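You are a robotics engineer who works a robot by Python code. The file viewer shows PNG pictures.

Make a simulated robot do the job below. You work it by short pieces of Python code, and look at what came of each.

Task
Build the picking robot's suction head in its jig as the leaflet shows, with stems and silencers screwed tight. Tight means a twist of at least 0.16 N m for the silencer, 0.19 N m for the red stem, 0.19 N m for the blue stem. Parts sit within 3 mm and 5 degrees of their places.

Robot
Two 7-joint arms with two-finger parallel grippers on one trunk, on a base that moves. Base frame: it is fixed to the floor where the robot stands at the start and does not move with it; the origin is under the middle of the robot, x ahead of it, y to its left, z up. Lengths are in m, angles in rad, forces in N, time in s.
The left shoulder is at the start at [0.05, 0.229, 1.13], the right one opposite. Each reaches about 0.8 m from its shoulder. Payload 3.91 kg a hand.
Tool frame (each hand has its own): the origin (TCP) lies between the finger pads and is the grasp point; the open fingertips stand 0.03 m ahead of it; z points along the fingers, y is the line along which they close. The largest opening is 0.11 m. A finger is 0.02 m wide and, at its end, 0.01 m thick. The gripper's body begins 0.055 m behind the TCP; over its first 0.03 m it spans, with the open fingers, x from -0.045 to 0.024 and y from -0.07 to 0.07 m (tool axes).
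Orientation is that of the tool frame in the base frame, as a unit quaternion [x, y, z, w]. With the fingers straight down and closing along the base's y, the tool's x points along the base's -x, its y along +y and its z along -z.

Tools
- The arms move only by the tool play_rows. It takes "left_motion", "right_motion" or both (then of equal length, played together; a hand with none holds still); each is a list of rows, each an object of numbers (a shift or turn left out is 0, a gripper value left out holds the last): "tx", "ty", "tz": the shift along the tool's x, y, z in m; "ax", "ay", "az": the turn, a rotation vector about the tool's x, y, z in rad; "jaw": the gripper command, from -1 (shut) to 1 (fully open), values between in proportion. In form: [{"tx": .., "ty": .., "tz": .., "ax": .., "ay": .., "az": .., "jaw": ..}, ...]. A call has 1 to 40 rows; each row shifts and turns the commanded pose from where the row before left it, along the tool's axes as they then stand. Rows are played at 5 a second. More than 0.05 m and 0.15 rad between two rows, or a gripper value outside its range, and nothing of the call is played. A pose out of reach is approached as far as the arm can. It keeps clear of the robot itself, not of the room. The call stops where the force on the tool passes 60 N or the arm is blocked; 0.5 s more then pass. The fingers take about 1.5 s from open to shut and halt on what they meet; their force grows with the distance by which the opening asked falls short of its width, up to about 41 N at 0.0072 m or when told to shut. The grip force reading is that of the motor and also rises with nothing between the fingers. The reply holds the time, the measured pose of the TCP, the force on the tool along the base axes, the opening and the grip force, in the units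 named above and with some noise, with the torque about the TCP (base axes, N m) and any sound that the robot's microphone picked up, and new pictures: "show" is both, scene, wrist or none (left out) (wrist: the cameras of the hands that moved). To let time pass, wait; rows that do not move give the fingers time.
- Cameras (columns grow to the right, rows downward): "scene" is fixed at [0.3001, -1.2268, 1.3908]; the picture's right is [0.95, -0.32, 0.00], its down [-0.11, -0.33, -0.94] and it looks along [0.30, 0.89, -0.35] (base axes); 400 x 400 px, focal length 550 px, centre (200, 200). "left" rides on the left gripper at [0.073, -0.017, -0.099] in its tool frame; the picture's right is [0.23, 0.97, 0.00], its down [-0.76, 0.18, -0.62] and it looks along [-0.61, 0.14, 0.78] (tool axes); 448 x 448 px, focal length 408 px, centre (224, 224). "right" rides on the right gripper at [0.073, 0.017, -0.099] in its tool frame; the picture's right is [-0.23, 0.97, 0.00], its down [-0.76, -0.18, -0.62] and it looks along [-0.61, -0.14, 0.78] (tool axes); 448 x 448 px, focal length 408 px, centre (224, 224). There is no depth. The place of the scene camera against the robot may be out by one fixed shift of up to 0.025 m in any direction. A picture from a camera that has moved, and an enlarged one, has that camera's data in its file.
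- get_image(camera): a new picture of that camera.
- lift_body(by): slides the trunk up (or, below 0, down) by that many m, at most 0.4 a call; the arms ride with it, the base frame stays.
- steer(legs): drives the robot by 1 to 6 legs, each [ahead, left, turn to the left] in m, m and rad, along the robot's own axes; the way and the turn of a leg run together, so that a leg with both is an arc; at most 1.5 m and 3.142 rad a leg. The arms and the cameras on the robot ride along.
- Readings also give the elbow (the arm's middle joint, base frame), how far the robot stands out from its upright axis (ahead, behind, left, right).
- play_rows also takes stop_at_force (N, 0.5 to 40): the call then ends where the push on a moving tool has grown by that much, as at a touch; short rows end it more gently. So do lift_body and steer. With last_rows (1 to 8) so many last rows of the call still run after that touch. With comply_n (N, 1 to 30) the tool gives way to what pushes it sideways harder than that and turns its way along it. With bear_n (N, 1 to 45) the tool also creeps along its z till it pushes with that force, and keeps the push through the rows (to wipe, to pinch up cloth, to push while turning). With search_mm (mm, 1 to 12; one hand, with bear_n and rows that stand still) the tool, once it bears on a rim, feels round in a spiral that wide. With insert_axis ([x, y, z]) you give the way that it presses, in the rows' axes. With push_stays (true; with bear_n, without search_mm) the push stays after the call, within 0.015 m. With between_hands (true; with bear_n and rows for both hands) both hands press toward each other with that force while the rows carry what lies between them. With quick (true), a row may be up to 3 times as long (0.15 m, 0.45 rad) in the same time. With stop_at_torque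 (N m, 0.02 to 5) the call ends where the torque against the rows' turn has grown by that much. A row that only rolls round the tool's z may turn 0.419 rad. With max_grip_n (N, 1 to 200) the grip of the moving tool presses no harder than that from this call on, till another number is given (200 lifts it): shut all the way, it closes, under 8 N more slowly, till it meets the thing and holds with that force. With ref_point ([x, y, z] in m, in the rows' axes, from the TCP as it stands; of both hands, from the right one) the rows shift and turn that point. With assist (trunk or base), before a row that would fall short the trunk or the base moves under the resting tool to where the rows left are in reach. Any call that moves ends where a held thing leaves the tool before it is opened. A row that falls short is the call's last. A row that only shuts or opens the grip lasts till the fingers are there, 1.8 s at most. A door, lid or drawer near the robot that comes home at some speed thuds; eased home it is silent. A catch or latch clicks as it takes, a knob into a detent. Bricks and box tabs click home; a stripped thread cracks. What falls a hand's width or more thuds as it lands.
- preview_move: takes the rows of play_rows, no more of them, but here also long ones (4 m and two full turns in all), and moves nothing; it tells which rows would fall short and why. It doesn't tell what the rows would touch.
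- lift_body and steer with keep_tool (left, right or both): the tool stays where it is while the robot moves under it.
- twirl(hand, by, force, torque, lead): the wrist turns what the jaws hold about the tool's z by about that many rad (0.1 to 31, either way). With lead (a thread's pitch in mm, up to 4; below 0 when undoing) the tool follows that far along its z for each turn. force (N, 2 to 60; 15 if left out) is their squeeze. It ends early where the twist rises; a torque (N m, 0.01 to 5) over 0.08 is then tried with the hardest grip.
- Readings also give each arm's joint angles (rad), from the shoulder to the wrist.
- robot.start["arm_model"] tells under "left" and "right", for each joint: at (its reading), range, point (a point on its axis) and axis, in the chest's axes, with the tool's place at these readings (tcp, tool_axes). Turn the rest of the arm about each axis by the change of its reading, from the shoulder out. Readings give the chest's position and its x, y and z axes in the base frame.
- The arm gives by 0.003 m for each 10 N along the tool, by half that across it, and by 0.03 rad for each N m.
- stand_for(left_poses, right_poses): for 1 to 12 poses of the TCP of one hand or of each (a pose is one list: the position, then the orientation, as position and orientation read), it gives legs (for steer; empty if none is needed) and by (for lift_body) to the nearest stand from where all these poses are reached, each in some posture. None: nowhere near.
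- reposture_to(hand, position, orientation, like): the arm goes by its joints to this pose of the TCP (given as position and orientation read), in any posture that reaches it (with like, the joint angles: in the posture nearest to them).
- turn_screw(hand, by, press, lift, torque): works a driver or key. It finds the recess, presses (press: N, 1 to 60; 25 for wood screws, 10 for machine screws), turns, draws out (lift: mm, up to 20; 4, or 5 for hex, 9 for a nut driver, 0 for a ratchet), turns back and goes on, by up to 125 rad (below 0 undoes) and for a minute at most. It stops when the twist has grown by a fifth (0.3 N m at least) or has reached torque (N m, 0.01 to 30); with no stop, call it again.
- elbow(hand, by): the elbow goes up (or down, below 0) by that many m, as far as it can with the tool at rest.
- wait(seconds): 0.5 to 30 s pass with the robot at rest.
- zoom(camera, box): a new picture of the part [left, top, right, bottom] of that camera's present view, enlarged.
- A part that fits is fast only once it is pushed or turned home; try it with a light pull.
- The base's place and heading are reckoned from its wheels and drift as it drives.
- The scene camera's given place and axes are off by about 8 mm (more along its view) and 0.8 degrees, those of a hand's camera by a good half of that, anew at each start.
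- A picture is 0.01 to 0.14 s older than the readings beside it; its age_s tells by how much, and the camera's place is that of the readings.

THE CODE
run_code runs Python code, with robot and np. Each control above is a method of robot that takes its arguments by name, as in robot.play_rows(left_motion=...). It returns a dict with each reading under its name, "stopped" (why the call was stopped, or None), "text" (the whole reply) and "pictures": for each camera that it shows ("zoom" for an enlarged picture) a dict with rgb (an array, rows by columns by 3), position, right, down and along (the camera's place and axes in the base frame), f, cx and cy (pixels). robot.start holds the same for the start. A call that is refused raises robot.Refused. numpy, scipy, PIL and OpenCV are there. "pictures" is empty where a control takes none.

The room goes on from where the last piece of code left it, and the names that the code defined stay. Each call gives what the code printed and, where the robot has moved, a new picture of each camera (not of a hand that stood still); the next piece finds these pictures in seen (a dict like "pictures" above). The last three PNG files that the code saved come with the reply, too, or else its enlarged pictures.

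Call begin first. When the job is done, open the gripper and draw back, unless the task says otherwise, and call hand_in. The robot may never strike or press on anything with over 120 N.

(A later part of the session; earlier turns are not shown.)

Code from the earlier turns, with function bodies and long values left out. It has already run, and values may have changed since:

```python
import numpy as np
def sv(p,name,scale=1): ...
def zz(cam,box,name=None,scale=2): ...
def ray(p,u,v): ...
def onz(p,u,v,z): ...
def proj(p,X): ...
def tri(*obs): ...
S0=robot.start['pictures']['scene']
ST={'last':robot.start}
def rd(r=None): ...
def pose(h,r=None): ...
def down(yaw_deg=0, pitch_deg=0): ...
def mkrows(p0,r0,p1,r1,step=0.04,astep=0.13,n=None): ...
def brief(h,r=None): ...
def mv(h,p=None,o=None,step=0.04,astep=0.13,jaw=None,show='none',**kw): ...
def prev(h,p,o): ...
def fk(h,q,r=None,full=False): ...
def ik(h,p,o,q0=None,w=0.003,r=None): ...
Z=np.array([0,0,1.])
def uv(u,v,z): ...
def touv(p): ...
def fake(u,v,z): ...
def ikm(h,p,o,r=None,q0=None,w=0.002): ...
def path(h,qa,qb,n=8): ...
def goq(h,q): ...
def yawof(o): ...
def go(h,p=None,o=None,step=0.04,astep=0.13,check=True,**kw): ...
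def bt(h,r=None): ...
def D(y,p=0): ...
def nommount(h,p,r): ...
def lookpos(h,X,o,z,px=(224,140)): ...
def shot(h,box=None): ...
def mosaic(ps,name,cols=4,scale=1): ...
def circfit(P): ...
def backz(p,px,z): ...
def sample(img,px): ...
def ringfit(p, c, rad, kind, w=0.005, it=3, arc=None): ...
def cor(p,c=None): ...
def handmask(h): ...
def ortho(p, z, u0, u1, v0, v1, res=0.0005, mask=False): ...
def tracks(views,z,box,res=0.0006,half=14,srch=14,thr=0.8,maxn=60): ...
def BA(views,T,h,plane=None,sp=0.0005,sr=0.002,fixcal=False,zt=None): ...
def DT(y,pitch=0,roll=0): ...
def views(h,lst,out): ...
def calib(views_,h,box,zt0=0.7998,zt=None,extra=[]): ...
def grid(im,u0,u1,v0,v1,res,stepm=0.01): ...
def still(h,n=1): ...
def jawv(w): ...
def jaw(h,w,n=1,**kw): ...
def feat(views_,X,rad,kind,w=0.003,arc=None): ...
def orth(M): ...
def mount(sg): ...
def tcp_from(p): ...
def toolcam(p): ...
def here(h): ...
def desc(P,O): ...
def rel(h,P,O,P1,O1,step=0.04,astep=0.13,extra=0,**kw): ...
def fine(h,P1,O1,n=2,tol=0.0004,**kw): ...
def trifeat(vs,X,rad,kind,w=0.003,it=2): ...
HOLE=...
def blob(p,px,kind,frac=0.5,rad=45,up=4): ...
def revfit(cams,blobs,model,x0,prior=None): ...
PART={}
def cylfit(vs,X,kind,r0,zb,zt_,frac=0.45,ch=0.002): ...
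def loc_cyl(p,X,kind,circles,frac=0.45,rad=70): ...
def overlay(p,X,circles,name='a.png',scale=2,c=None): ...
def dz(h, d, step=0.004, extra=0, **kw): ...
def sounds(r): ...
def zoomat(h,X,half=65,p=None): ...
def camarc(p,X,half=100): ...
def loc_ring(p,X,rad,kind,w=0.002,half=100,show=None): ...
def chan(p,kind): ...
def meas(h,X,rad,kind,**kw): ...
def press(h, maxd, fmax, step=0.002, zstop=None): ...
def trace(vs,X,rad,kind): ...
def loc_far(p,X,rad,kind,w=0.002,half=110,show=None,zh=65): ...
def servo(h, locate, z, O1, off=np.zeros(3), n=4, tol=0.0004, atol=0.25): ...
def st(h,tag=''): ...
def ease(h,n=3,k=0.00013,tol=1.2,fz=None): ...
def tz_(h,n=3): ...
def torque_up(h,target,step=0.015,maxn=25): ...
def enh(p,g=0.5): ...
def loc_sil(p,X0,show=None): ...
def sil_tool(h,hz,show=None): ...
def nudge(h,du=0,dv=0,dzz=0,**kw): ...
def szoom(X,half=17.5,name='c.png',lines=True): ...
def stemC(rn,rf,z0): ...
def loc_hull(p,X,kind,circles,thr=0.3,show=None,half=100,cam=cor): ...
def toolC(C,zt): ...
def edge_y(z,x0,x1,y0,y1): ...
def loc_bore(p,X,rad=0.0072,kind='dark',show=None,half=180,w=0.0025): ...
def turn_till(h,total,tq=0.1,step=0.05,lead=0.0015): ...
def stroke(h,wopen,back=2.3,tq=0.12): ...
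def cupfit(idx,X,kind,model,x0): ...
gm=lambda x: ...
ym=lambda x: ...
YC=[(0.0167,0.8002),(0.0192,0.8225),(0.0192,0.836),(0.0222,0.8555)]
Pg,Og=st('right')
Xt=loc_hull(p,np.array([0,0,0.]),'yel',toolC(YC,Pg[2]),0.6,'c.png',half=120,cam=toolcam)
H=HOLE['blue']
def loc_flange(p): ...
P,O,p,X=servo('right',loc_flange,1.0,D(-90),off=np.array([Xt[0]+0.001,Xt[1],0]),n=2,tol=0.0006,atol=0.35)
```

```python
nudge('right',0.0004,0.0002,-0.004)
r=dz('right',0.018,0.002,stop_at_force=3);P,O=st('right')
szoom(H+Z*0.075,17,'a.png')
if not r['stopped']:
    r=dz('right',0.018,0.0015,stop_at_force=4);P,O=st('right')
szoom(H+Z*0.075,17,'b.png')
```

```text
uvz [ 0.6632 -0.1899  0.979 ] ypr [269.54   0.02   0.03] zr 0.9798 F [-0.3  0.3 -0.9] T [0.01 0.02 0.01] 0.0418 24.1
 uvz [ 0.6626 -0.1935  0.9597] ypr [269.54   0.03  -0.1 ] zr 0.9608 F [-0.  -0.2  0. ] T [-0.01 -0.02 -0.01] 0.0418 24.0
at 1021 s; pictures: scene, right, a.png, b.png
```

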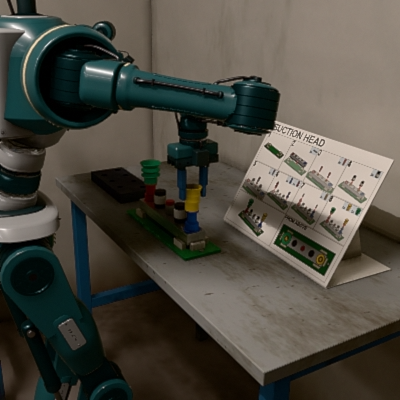

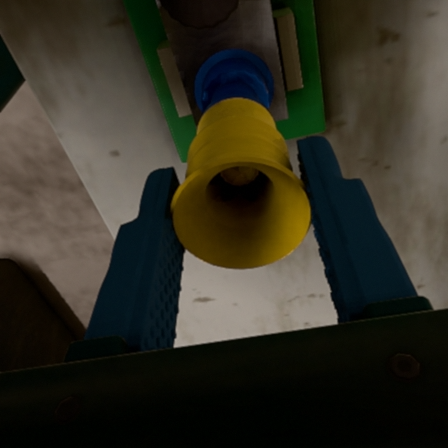

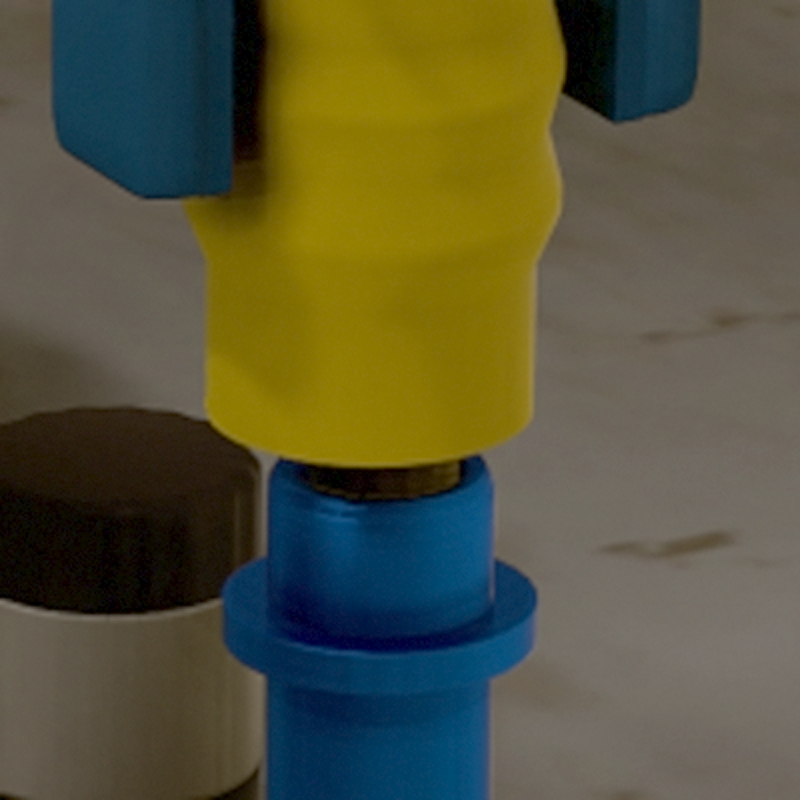

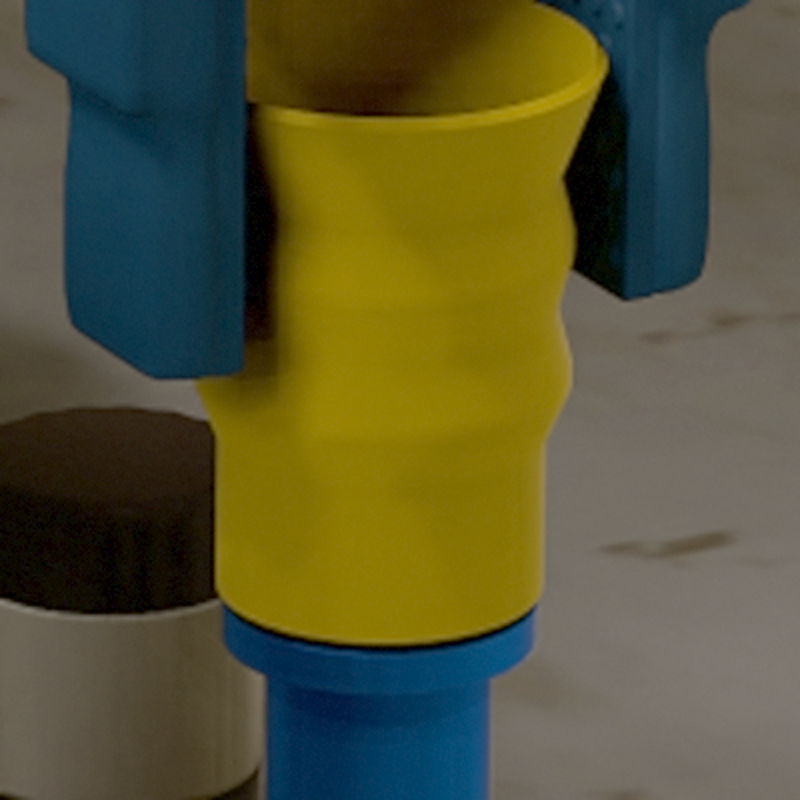

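```python
r=press('right',0.012,14,step=0.0015)
szoom(H+Z*0.075,17,'a.png')
r=dz('right',-0.0075,0.002,extra=2);st('right')
jaw('right',0.068,1);dz('right',-0.09,0.015);bt('right')
szoom(H+Z*0.075,17,'b.png')
```

```text
cmd 1.5 z 0.9596 F [-0.1  0.2  1.4] T [-0.04 -0.03  0.02] 0.0418
  > heard: snap
  cmd 3.0 z 0.9596 F [ 0.6 -2.2  5.2] T [-0.02 -0.03  0.  ] 0.0418
  cmd 4.5 z 0.9595 F [-0.3 -1.7 10. ] T [-0.01  0.01 -0.03] 0.0418
  cmd 6.0 z 0.9595 F [-1.1 -2.3 12.7] T [-0.02  0.01 -0.02] 0.0418
  cmd 7.5 z 0.9595 F [-1.8 -2.9 14.9] T [0.   0.01 0.  ] 0.0418
 uvz [ 0.663  -0.1928  0.9601] ypr [269.47  -0.01   0.29] zr 0.9595 F [ 0.   0.7 -3.2] T [ 0.05 -0.14 -0.04] 0.0418 23.9
right t 1028.8 uvz [ 0.6638 -0.1935  1.0504] ypr [269.4   0.1   0.2] F [-0.7  0.4 -0.3] T [-0.03  0.02 -0.05] gap 0.0677 gf 0.0 stop None
at 1029 s; pictures: scene, right, a.png, b.png
```

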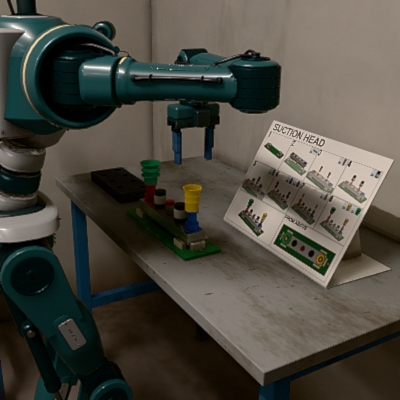

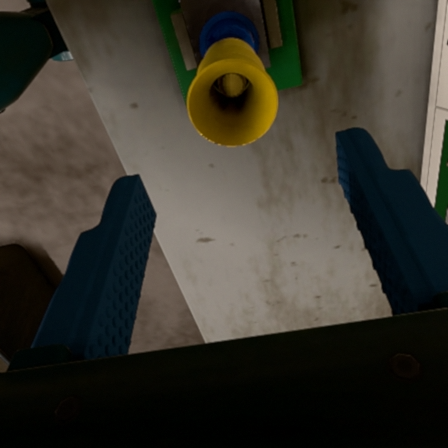

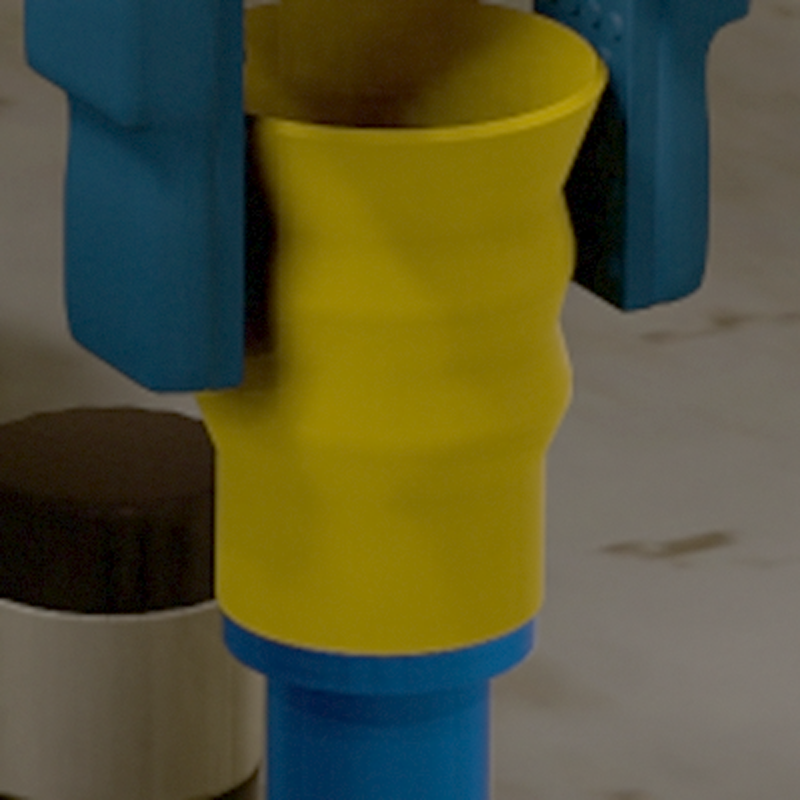

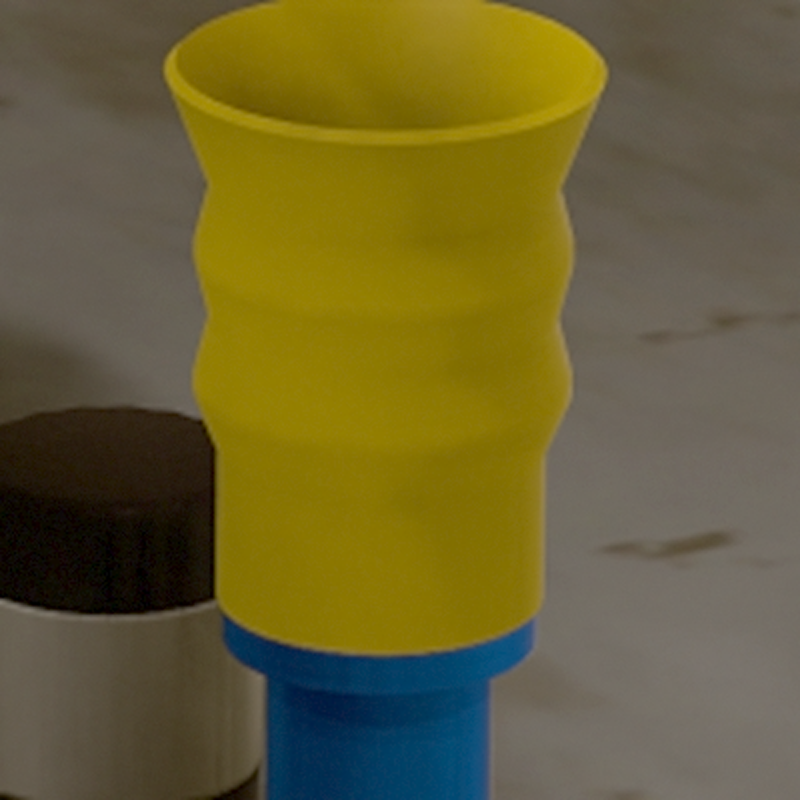

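```python
go('right',uv(0.66,-0.25,1.12),D(-90),jaw=1.0);go('right',uv(0.60,-0.50,1.12),D(-110))
go('left',uv(0.68,0.15,1.14),D(140),jaw=1.0)
VF=[]
views('left',[(uv(0.663,-0.081,0.88),DT(180,20),1.15)],VF)
sv({'rgb':enh(zoomat('left',uv(0.663,-0.081,0.89),190),0.75)},'a.png',2)
go('left',uv(0.66,0.1,1.15),D(150));go('left',uv(0.60,0.36,1.12),D(120))
rd(robot.wait(seconds=2));bt('left');bt('right');sounds(ST['last'])
szoom(HOLE['mid']+Z*0.03,55,'b.png')
S1=robot.get_image(camera='scene')['pictures']['scene']
sv({'rgb':np.hstack([enh(S0,0.75),enh(S1,0.75)])},'c.png',2)
```

```text
0 [ 0.671 -0.058  1.15 ] [1.826, 0.295, -1.426, 2.096, -1.592, 1.707, 1.787]
left t 1041.0 uvz [0.5967 0.3619 1.1208] ypr [120.2   0.1  -0.2] F [0.1 0.8 0. ] T [-0.01 -0.02 -0.01] gap 0.1097 gf 0.1 stop None
right t 1041.0 uvz [ 0.6007 -0.4995  1.1204] ypr [250.3  -0.2   0.3] F [-0.8  0.9  0.5] T [ 0.03 -0.02  0.03] gap 0.1095 gf 0.0 stop None
at 1041 s; pictures: scene, right, left, a.png, b.png, c.png
```

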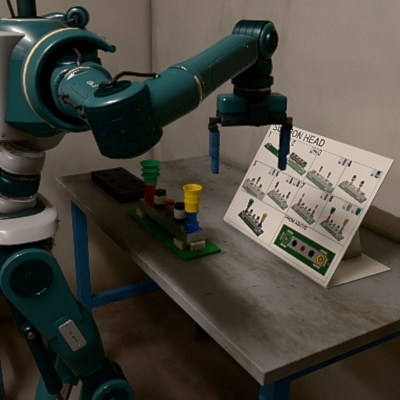

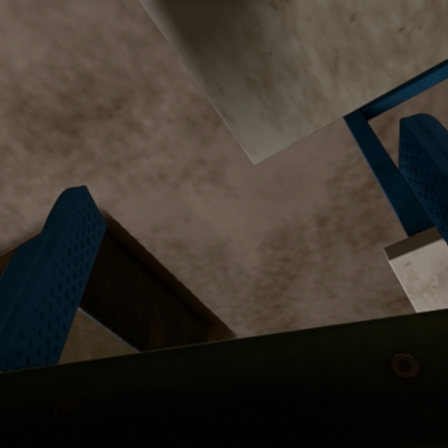

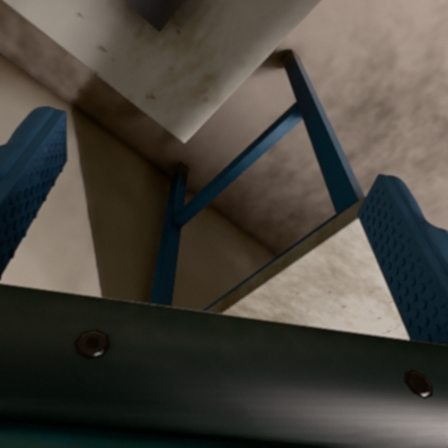

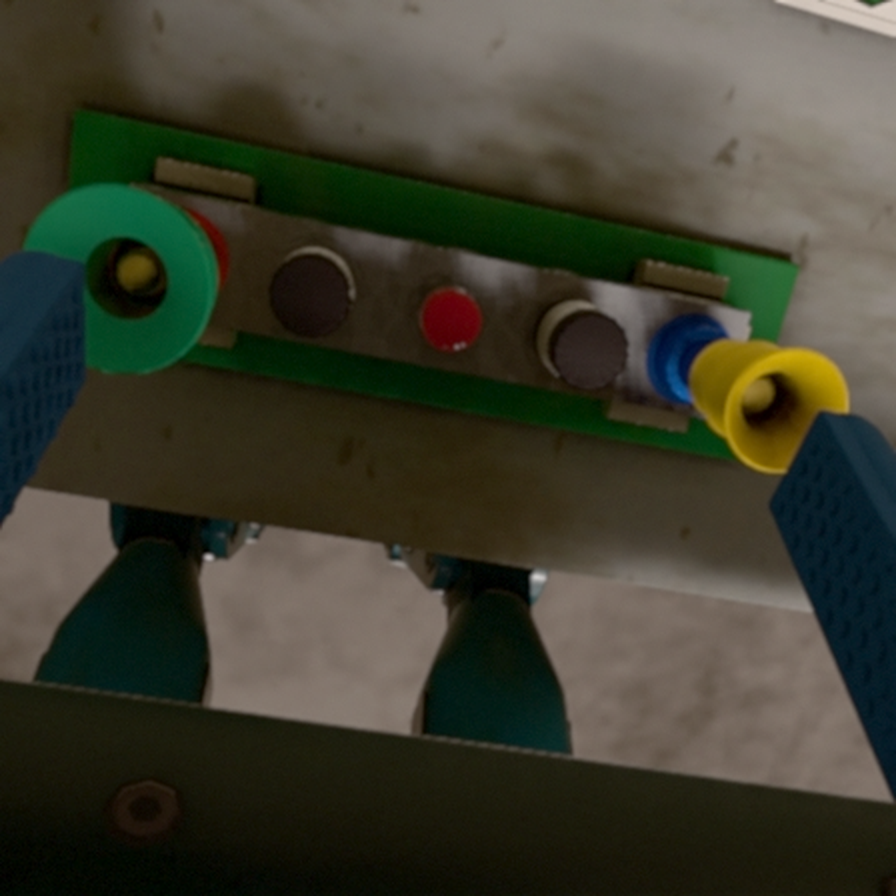

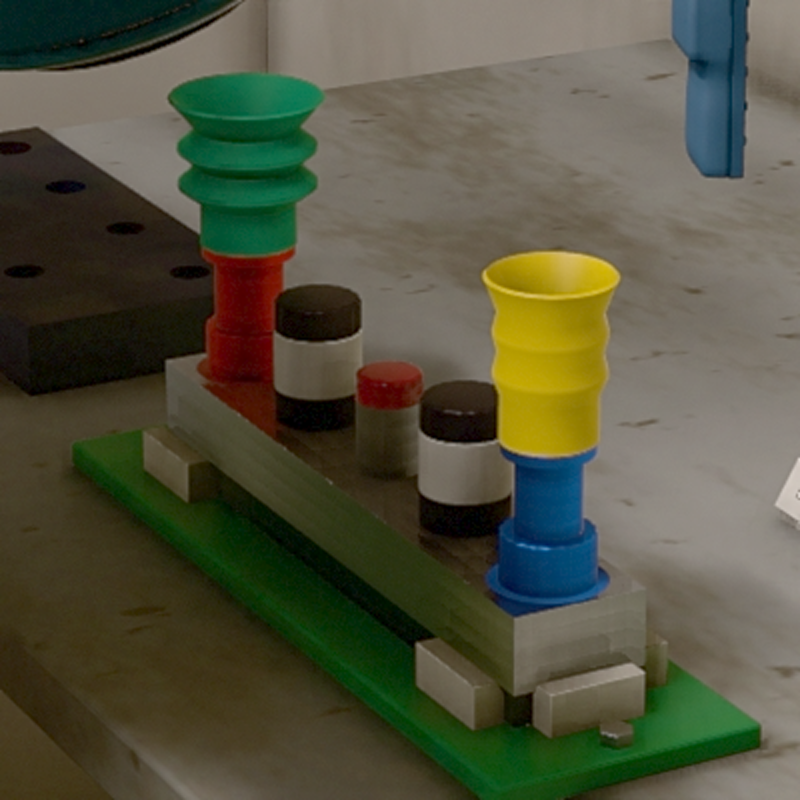

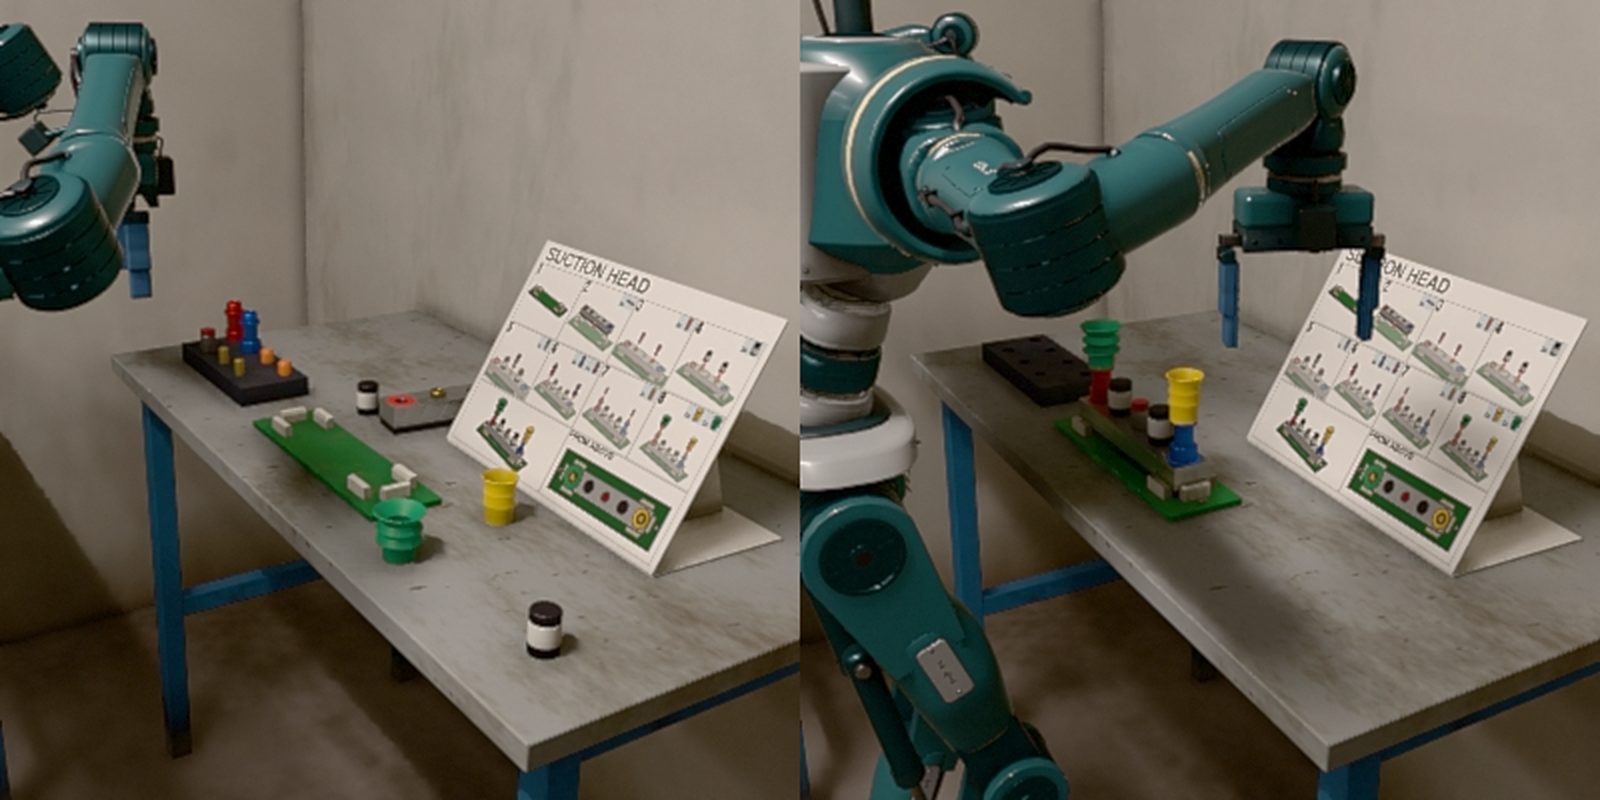

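Request:
hand_in()

```text
Handed in.
```

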